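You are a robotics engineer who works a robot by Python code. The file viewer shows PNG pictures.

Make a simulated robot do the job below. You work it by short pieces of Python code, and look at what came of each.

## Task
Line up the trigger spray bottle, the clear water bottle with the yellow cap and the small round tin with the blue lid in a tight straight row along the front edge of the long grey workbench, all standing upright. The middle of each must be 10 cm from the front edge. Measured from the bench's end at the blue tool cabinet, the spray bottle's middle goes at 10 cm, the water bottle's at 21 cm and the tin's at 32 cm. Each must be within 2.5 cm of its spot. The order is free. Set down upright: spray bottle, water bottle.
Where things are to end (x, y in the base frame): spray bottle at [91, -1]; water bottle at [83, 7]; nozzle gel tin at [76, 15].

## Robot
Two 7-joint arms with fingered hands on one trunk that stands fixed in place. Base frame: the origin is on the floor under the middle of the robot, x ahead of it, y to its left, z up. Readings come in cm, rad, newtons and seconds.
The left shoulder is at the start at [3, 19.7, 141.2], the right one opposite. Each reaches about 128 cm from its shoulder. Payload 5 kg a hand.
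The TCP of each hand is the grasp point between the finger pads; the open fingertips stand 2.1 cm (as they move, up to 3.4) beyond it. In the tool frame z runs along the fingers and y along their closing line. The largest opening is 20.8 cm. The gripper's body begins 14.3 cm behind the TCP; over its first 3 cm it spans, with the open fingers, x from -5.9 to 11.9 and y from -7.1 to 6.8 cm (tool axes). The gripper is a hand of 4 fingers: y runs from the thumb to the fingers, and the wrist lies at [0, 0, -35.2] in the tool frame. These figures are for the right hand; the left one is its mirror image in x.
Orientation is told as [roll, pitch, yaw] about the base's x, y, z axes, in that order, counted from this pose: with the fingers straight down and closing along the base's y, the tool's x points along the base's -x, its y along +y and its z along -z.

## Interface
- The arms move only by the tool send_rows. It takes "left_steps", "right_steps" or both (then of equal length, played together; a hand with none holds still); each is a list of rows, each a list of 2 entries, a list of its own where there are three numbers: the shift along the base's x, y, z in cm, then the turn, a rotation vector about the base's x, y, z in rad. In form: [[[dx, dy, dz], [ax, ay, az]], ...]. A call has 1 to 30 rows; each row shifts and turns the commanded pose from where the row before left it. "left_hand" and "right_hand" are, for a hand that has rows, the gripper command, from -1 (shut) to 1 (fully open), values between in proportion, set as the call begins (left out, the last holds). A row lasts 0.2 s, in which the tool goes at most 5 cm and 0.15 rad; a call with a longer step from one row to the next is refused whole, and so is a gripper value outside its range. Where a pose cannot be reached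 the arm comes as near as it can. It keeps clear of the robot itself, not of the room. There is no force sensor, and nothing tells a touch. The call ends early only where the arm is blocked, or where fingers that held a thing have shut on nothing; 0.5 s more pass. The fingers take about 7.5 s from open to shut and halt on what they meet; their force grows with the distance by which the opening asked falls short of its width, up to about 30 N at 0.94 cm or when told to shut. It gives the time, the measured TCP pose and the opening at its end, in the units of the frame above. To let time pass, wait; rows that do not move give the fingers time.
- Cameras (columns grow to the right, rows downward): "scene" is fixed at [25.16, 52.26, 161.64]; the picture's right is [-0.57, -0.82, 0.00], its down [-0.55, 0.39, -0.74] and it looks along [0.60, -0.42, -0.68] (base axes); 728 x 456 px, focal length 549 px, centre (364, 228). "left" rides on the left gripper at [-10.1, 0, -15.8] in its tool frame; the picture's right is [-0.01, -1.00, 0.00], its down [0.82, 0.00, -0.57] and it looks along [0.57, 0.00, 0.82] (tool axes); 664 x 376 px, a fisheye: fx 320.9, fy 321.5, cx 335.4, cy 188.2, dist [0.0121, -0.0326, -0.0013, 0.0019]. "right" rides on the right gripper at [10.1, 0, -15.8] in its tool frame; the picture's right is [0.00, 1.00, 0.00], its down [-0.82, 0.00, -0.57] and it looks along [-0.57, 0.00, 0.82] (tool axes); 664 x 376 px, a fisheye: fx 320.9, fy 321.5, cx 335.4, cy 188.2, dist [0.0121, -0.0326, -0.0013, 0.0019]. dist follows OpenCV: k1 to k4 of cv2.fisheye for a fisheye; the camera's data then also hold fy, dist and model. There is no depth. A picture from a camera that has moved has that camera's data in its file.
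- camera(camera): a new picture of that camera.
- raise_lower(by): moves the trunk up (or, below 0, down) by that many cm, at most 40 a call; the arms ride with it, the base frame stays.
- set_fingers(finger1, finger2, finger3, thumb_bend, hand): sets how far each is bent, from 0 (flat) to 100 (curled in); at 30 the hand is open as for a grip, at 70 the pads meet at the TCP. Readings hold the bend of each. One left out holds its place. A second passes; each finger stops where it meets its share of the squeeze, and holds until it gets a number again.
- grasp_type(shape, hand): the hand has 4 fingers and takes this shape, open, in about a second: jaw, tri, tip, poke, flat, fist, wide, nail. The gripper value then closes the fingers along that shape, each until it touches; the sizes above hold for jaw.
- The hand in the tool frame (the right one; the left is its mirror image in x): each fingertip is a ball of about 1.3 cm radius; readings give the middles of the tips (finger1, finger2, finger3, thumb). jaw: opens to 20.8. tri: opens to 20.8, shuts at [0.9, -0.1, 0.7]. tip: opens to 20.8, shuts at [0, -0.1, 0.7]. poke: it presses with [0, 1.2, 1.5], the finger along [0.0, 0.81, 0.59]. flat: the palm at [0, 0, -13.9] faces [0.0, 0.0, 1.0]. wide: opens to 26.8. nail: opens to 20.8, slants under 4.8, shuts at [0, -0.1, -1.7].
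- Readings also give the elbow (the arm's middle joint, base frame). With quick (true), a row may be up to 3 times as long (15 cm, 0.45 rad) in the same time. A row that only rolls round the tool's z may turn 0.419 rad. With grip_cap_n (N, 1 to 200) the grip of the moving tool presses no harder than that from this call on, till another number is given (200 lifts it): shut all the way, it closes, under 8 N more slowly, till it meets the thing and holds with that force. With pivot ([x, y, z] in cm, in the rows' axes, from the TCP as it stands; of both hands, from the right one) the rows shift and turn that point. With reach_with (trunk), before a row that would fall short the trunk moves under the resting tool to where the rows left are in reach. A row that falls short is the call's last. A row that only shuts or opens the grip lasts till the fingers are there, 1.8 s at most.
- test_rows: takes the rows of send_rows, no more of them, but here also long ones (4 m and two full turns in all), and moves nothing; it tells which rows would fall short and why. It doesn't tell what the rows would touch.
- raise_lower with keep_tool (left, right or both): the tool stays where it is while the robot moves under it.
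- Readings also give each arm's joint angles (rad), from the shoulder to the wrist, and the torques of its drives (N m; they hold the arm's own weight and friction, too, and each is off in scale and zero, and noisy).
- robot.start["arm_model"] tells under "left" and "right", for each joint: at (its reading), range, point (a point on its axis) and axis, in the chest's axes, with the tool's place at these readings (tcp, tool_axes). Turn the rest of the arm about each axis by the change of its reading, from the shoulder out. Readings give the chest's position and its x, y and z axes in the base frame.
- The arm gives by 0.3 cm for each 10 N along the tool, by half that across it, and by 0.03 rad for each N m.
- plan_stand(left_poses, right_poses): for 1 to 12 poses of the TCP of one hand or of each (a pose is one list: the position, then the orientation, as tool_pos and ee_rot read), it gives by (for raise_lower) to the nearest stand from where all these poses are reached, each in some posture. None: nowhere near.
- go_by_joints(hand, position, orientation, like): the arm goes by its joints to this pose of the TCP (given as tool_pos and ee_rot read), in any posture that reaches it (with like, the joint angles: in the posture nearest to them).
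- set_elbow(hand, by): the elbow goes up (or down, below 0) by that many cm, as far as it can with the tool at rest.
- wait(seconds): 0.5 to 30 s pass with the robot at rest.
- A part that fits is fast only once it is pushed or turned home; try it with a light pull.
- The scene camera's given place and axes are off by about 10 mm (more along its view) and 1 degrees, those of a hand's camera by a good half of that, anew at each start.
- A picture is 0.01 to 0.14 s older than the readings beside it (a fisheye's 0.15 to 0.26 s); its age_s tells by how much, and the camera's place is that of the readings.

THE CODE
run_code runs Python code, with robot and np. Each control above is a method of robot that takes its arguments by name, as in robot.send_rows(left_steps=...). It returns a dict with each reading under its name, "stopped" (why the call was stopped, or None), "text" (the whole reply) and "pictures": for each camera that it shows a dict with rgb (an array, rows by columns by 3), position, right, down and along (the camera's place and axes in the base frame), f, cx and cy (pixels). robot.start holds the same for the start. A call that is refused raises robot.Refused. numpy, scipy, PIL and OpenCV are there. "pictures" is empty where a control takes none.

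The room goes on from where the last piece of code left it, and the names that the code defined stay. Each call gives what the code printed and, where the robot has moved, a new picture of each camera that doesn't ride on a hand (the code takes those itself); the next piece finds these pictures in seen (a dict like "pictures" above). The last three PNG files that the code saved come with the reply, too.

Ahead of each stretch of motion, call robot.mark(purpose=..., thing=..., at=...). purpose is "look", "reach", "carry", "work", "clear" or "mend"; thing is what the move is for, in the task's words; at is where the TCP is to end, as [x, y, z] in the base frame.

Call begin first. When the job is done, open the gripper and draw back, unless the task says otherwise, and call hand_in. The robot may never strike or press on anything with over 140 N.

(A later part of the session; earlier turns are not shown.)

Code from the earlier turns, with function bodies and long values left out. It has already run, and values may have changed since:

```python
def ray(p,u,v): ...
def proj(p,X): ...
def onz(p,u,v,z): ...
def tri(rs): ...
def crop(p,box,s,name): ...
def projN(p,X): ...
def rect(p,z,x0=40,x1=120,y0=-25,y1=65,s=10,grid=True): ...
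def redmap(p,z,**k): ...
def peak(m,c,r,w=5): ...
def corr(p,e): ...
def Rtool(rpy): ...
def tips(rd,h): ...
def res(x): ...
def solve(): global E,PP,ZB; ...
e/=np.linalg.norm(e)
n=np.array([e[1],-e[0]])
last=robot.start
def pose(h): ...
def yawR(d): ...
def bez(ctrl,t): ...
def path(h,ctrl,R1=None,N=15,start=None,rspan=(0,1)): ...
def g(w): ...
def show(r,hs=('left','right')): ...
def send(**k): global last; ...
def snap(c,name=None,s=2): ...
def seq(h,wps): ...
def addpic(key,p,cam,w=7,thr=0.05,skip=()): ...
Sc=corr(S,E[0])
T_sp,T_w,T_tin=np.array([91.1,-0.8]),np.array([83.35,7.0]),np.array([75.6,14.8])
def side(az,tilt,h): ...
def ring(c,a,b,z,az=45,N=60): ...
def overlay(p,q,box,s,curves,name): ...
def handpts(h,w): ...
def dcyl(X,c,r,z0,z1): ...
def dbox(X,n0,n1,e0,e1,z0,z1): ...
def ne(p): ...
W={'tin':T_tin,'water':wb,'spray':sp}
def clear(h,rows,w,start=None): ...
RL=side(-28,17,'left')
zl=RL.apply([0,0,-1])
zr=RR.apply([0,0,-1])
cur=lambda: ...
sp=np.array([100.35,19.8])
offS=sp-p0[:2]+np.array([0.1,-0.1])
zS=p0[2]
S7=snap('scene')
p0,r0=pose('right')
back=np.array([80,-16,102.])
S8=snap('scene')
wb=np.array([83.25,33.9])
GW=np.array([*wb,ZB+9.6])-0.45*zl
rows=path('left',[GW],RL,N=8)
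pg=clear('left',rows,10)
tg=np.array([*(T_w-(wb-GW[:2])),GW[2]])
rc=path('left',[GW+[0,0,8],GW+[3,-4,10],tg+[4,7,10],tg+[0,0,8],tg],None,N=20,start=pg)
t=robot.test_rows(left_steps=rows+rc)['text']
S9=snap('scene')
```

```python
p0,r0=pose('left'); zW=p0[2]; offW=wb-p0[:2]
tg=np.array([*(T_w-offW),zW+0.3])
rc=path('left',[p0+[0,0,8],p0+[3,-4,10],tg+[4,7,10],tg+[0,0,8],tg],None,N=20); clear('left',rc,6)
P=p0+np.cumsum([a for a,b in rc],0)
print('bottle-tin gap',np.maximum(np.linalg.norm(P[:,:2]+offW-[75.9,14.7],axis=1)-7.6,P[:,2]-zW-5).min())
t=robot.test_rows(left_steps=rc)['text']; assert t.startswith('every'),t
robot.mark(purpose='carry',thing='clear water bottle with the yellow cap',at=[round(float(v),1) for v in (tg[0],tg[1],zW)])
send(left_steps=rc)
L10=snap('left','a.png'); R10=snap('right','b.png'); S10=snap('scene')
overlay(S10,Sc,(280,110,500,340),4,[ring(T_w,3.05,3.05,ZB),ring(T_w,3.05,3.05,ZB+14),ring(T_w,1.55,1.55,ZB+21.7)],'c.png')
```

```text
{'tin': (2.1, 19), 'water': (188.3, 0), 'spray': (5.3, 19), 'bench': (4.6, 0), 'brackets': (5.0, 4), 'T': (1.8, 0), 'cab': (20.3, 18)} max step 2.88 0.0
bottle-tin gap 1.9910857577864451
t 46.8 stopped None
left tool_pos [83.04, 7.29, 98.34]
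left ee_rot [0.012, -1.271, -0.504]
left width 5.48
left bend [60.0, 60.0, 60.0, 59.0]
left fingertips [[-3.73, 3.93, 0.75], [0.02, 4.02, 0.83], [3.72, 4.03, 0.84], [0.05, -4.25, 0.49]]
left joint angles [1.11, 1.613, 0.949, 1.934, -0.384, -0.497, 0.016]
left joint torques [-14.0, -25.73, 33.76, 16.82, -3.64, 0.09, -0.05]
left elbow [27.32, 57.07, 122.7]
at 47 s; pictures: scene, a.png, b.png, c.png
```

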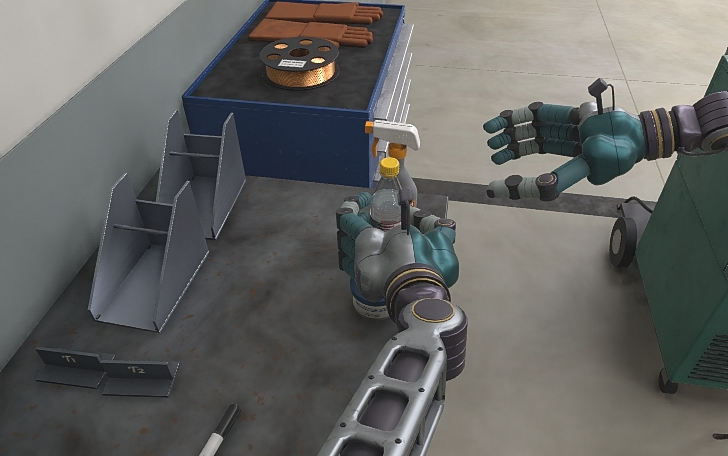

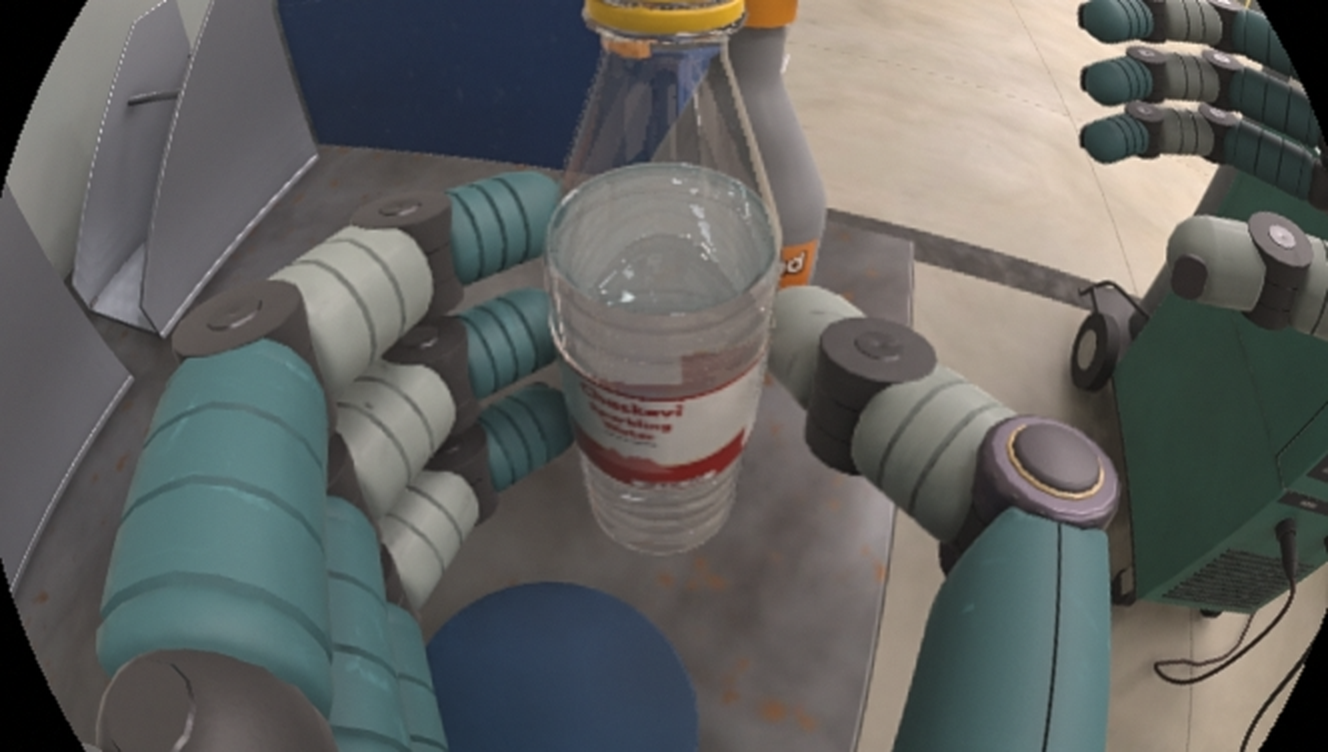

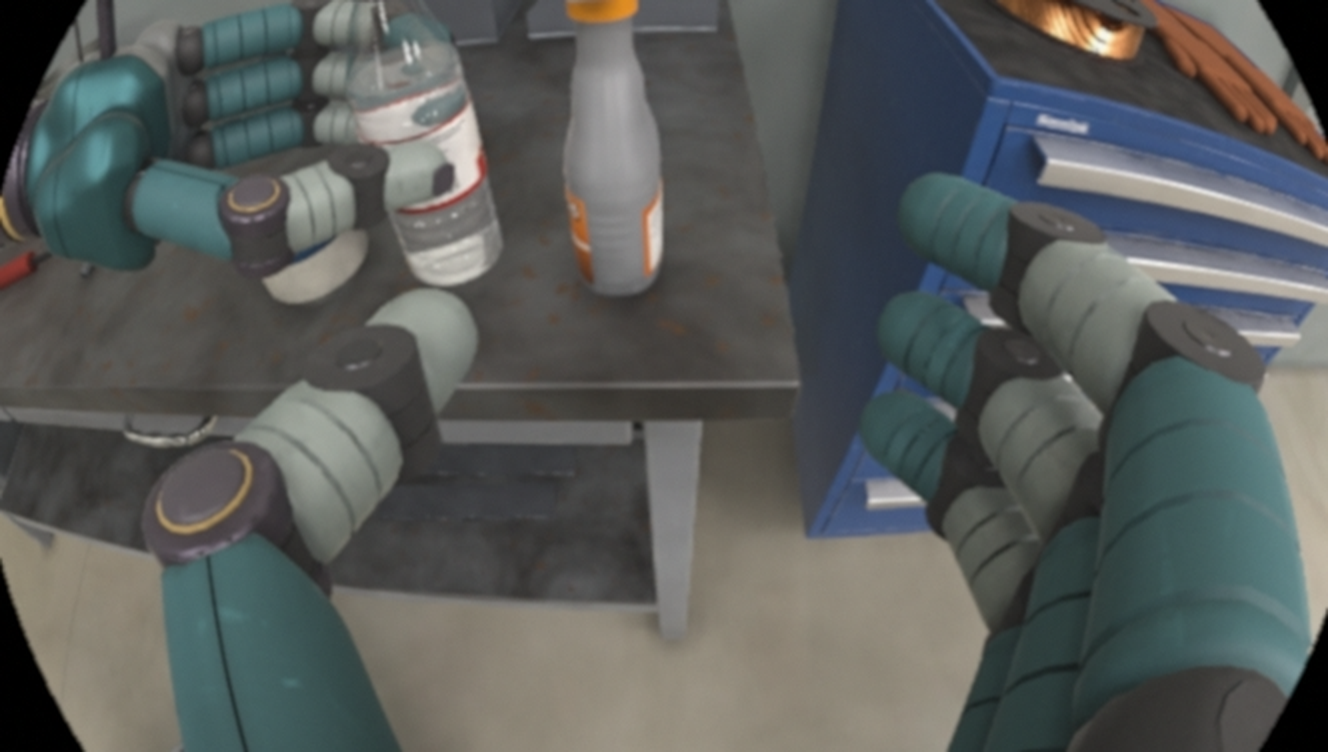

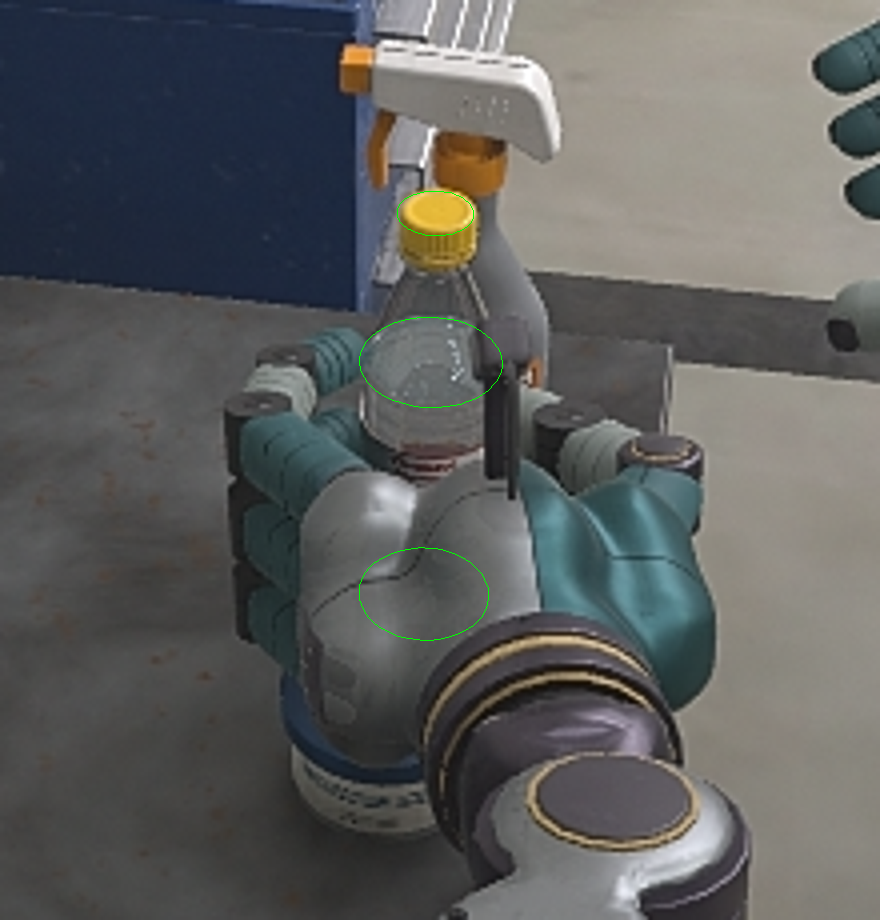

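```python
send(left_steps=[[[0.03,0,-0.28],[0,0,0]],[[0.02,0,-0.17],[0,0,0]]])
W['water']=T_w; W['tin']=np.array([75.9,14.7])
p0,r0=pose('left'); back=np.array([69,20,110.])
robot.mark(purpose='clear',thing='clear water bottle with the yellow cap',at=back.tolist())
send(left_steps=[[[0,0,0],[0,0,0]]],left_hand=g(9.5))
assert last['left_width']>8.5
rows=path('left',[p0-4*zl+[0,0,4],p0-11*zl+[0,0,6],back],None,N=11); clear('left',rows,9.5)
t=robot.test_rows(left_steps=rows)['text']; assert t.startswith('every'),t
send(left_steps=rows,left_hand=g(14))
L11=snap('left','a.png'); R11=snap('right','b.png'); S11=snap('scene')
overlay(S11,Sc,(280,110,500,340),4,[ring(T_w,3.05,3.05,ZB),ring(T_w,1.55,1.55,ZB+21.4),ring(T_tin,4.5,4.5,ZB+4.9),ring(T_sp,1.7,1.7,ZB+17)],'c.png')
```

```text
t 47.4 stopped None
left tool_pos [83.12, 7.27, 97.99]
left ee_rot [0.013, -1.274, -0.508]
left width 5.48
left bend [60.0, 60.0, 60.0, 59.0]
left fingertips [[-3.73, 3.93, 0.75], [0.02, 4.02, 0.83], [3.72, 4.03, 0.84], [0.05, -4.25, 0.49]]
left joint angles [1.11, 1.62, 0.948, 1.925, -0.391, -0.494, 0.016]
left joint torques [-13.62, -26.18, 30.91, 15.97, -3.31, 0.2, 0.18]
left elbow [27.22, 56.81, 122.68]
t 48.8 stopped None
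left tool_pos [83.14, 7.3, 98.01]
left ee_rot [0.011, -1.274, -0.505]
left width 9.41
left bend [52.0, 52.0, 52.0, 52.0]
left fingertips [[-3.63, 6.03, 0.81], [-0.01, 6.02, 0.78], [3.68, 5.95, 0.82], [-0.04, -6.22, 0.67]]
left joint angles [1.11, 1.62, 0.949, 1.925, -0.391, -0.494, 0.016]
left joint torques [-12.34, -24.39, 30.62, 14.29, -2.8, 0.15, -0.1]
left elbow [27.22, 56.81, 122.68]
{'tin': (2.6, 0), 'water': (1.0, 0), 'spray': (5.3, 0), 'bench': (4.8, 0), 'brackets': (23.0, 0), 'T': (23.3, 3), 'cab': (20.2, 0)} max step 3.28 0.0
t 52.0 stopped None
left tool_pos [68.87, 20.01, 109.97]
left ee_rot [0.009, -1.274, -0.504]
left width 13.77
left bend [43.0, 43.0, 43.0, 44.0]
left fingertips [[-3.7, 8.17, 0.82], [-0.01, 8.26, 0.82], [3.72, 8.21, 0.77], [0.01, -8.43, 0.55]]
left joint angles [1.487, 1.302, 1.037, 2.328, -0.367, -0.414, 0.07]
left joint torques [-7.39, -22.68, 26.83, 11.99, -2.43, -0.41, 0.15]
left elbow [10.48, 66.81, 135.33]
at 52 s; pictures: scene, a.png, b.png, c.png
```

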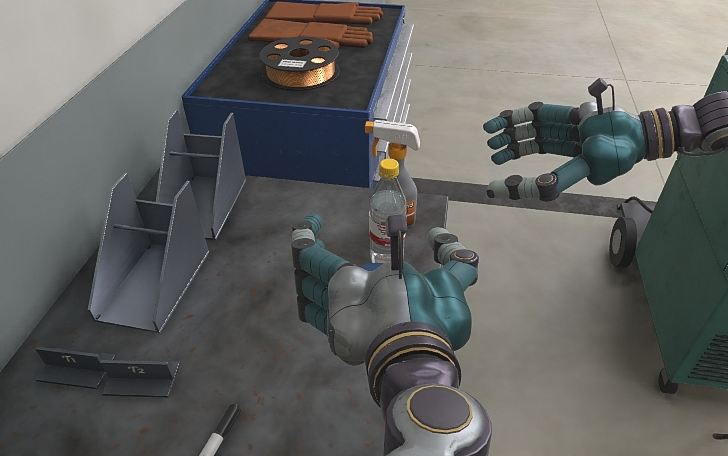

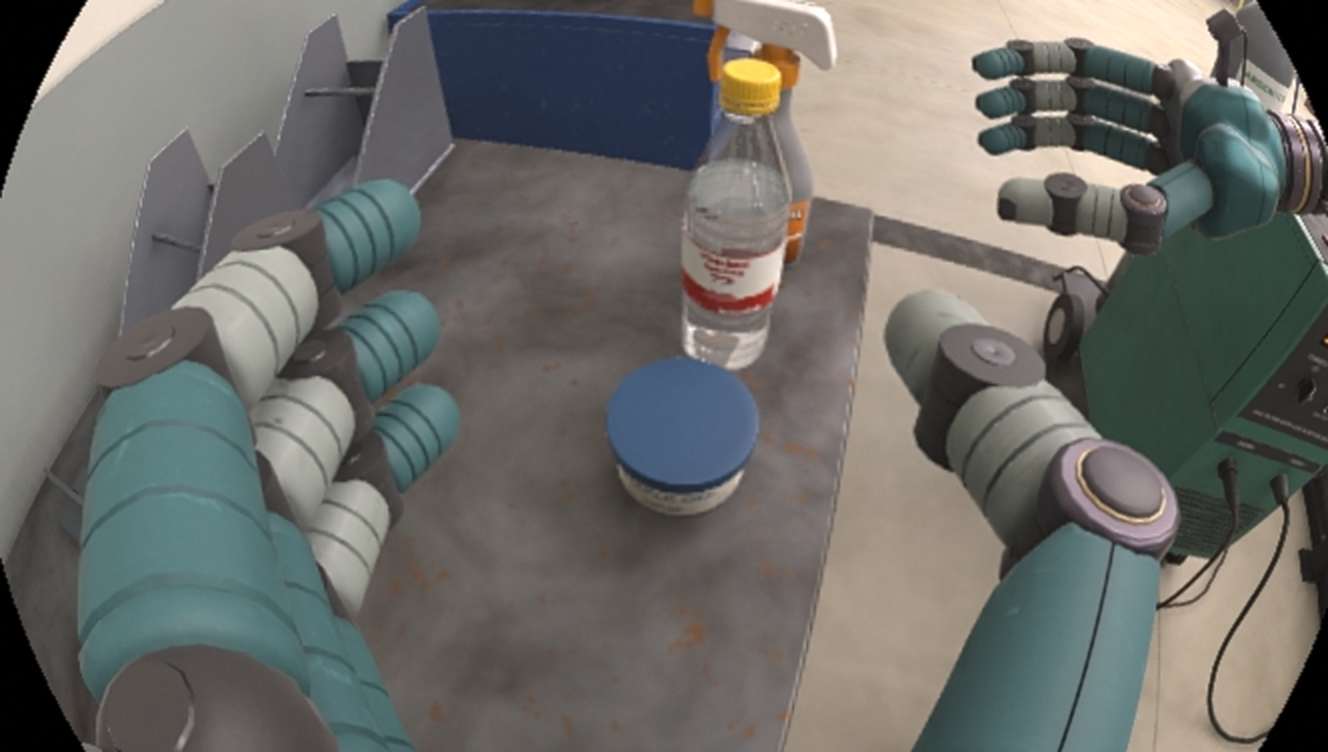

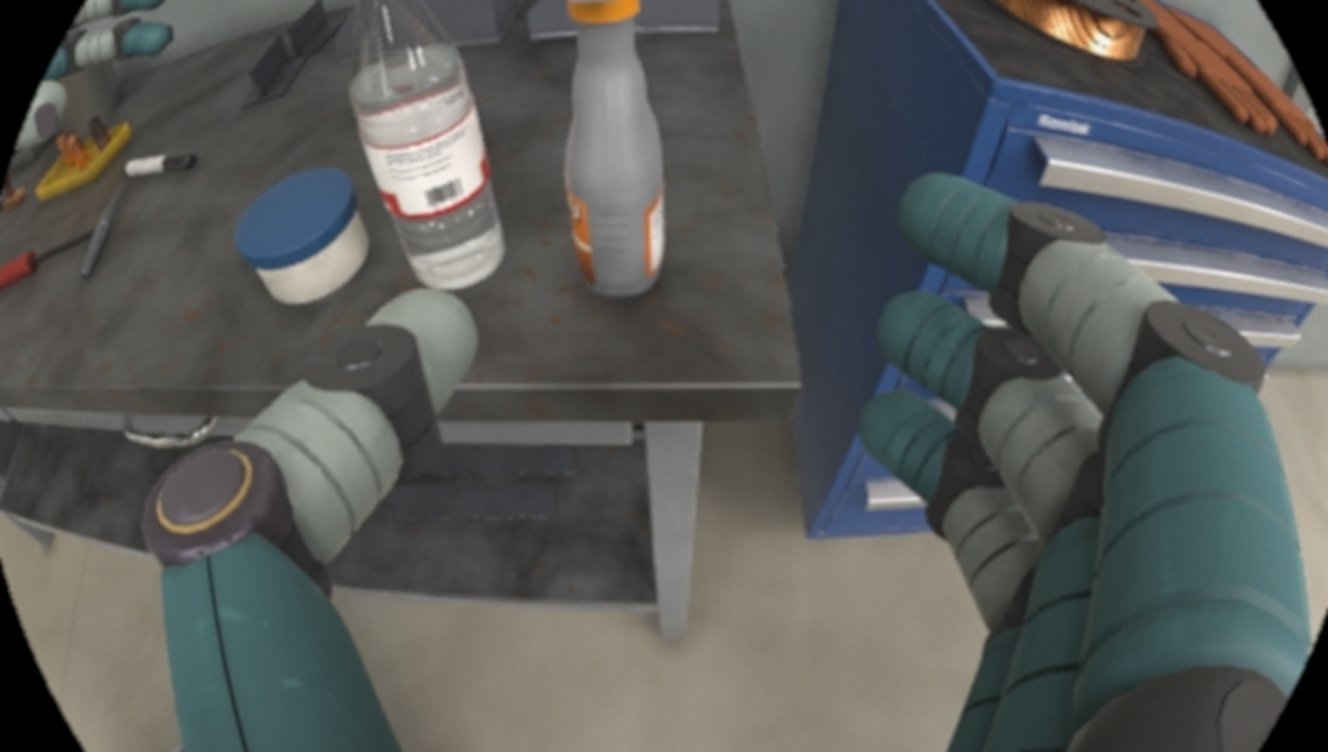

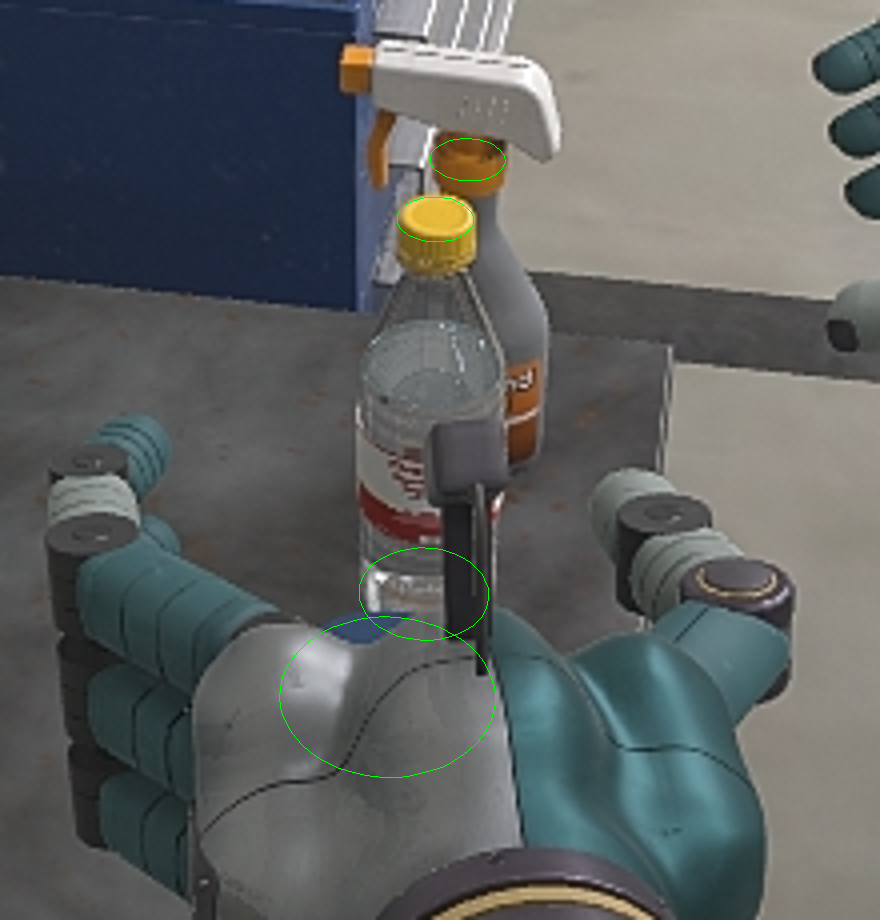

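```python
Lq,Rq=corr(L11,E[1]),corr(R11,E[2])
cor=tri([ray(Sc,447.3,196),ray(Lq,436,105),ray(Rq,399.5,191.5)])[0]
m={'spray':tri([ray(Sc,397.5,152),ray(Rq,302,0),ray(Lq,388,33)]),'water':(onz(Sc,389,164.3,ZB+21.4),onz(Lq,375.5,36,ZB+21.4)),'tin':tri([ray(Lq,341.5,211),ray(Rq,148,104)])}
print('corner',cor)
for k,(X,r) in m.items(): print(k,X,r,'from edge %.1f from end %.1f'%((X-cor)[:2]@n,(X-cor)[:2]@e))
```

```text
corner [ 90.83 -14.53  88.22]
spray [ 90.77  -0.59 105.27] [0.18, 0.22, 0.04] from edge 9.8 from end 9.9
water [ 83.45   6.89 109.65] [ 82.82   7.3  109.65] from edge 9.9 from end 20.4
tin [75.7  15.16 93.54] [0.45, 0.45] from edge 10.3 from end 31.7
at 52 s; pictures: none, as the robot has not moved
```

Request:
hand_in()

```text
Handed in.
```

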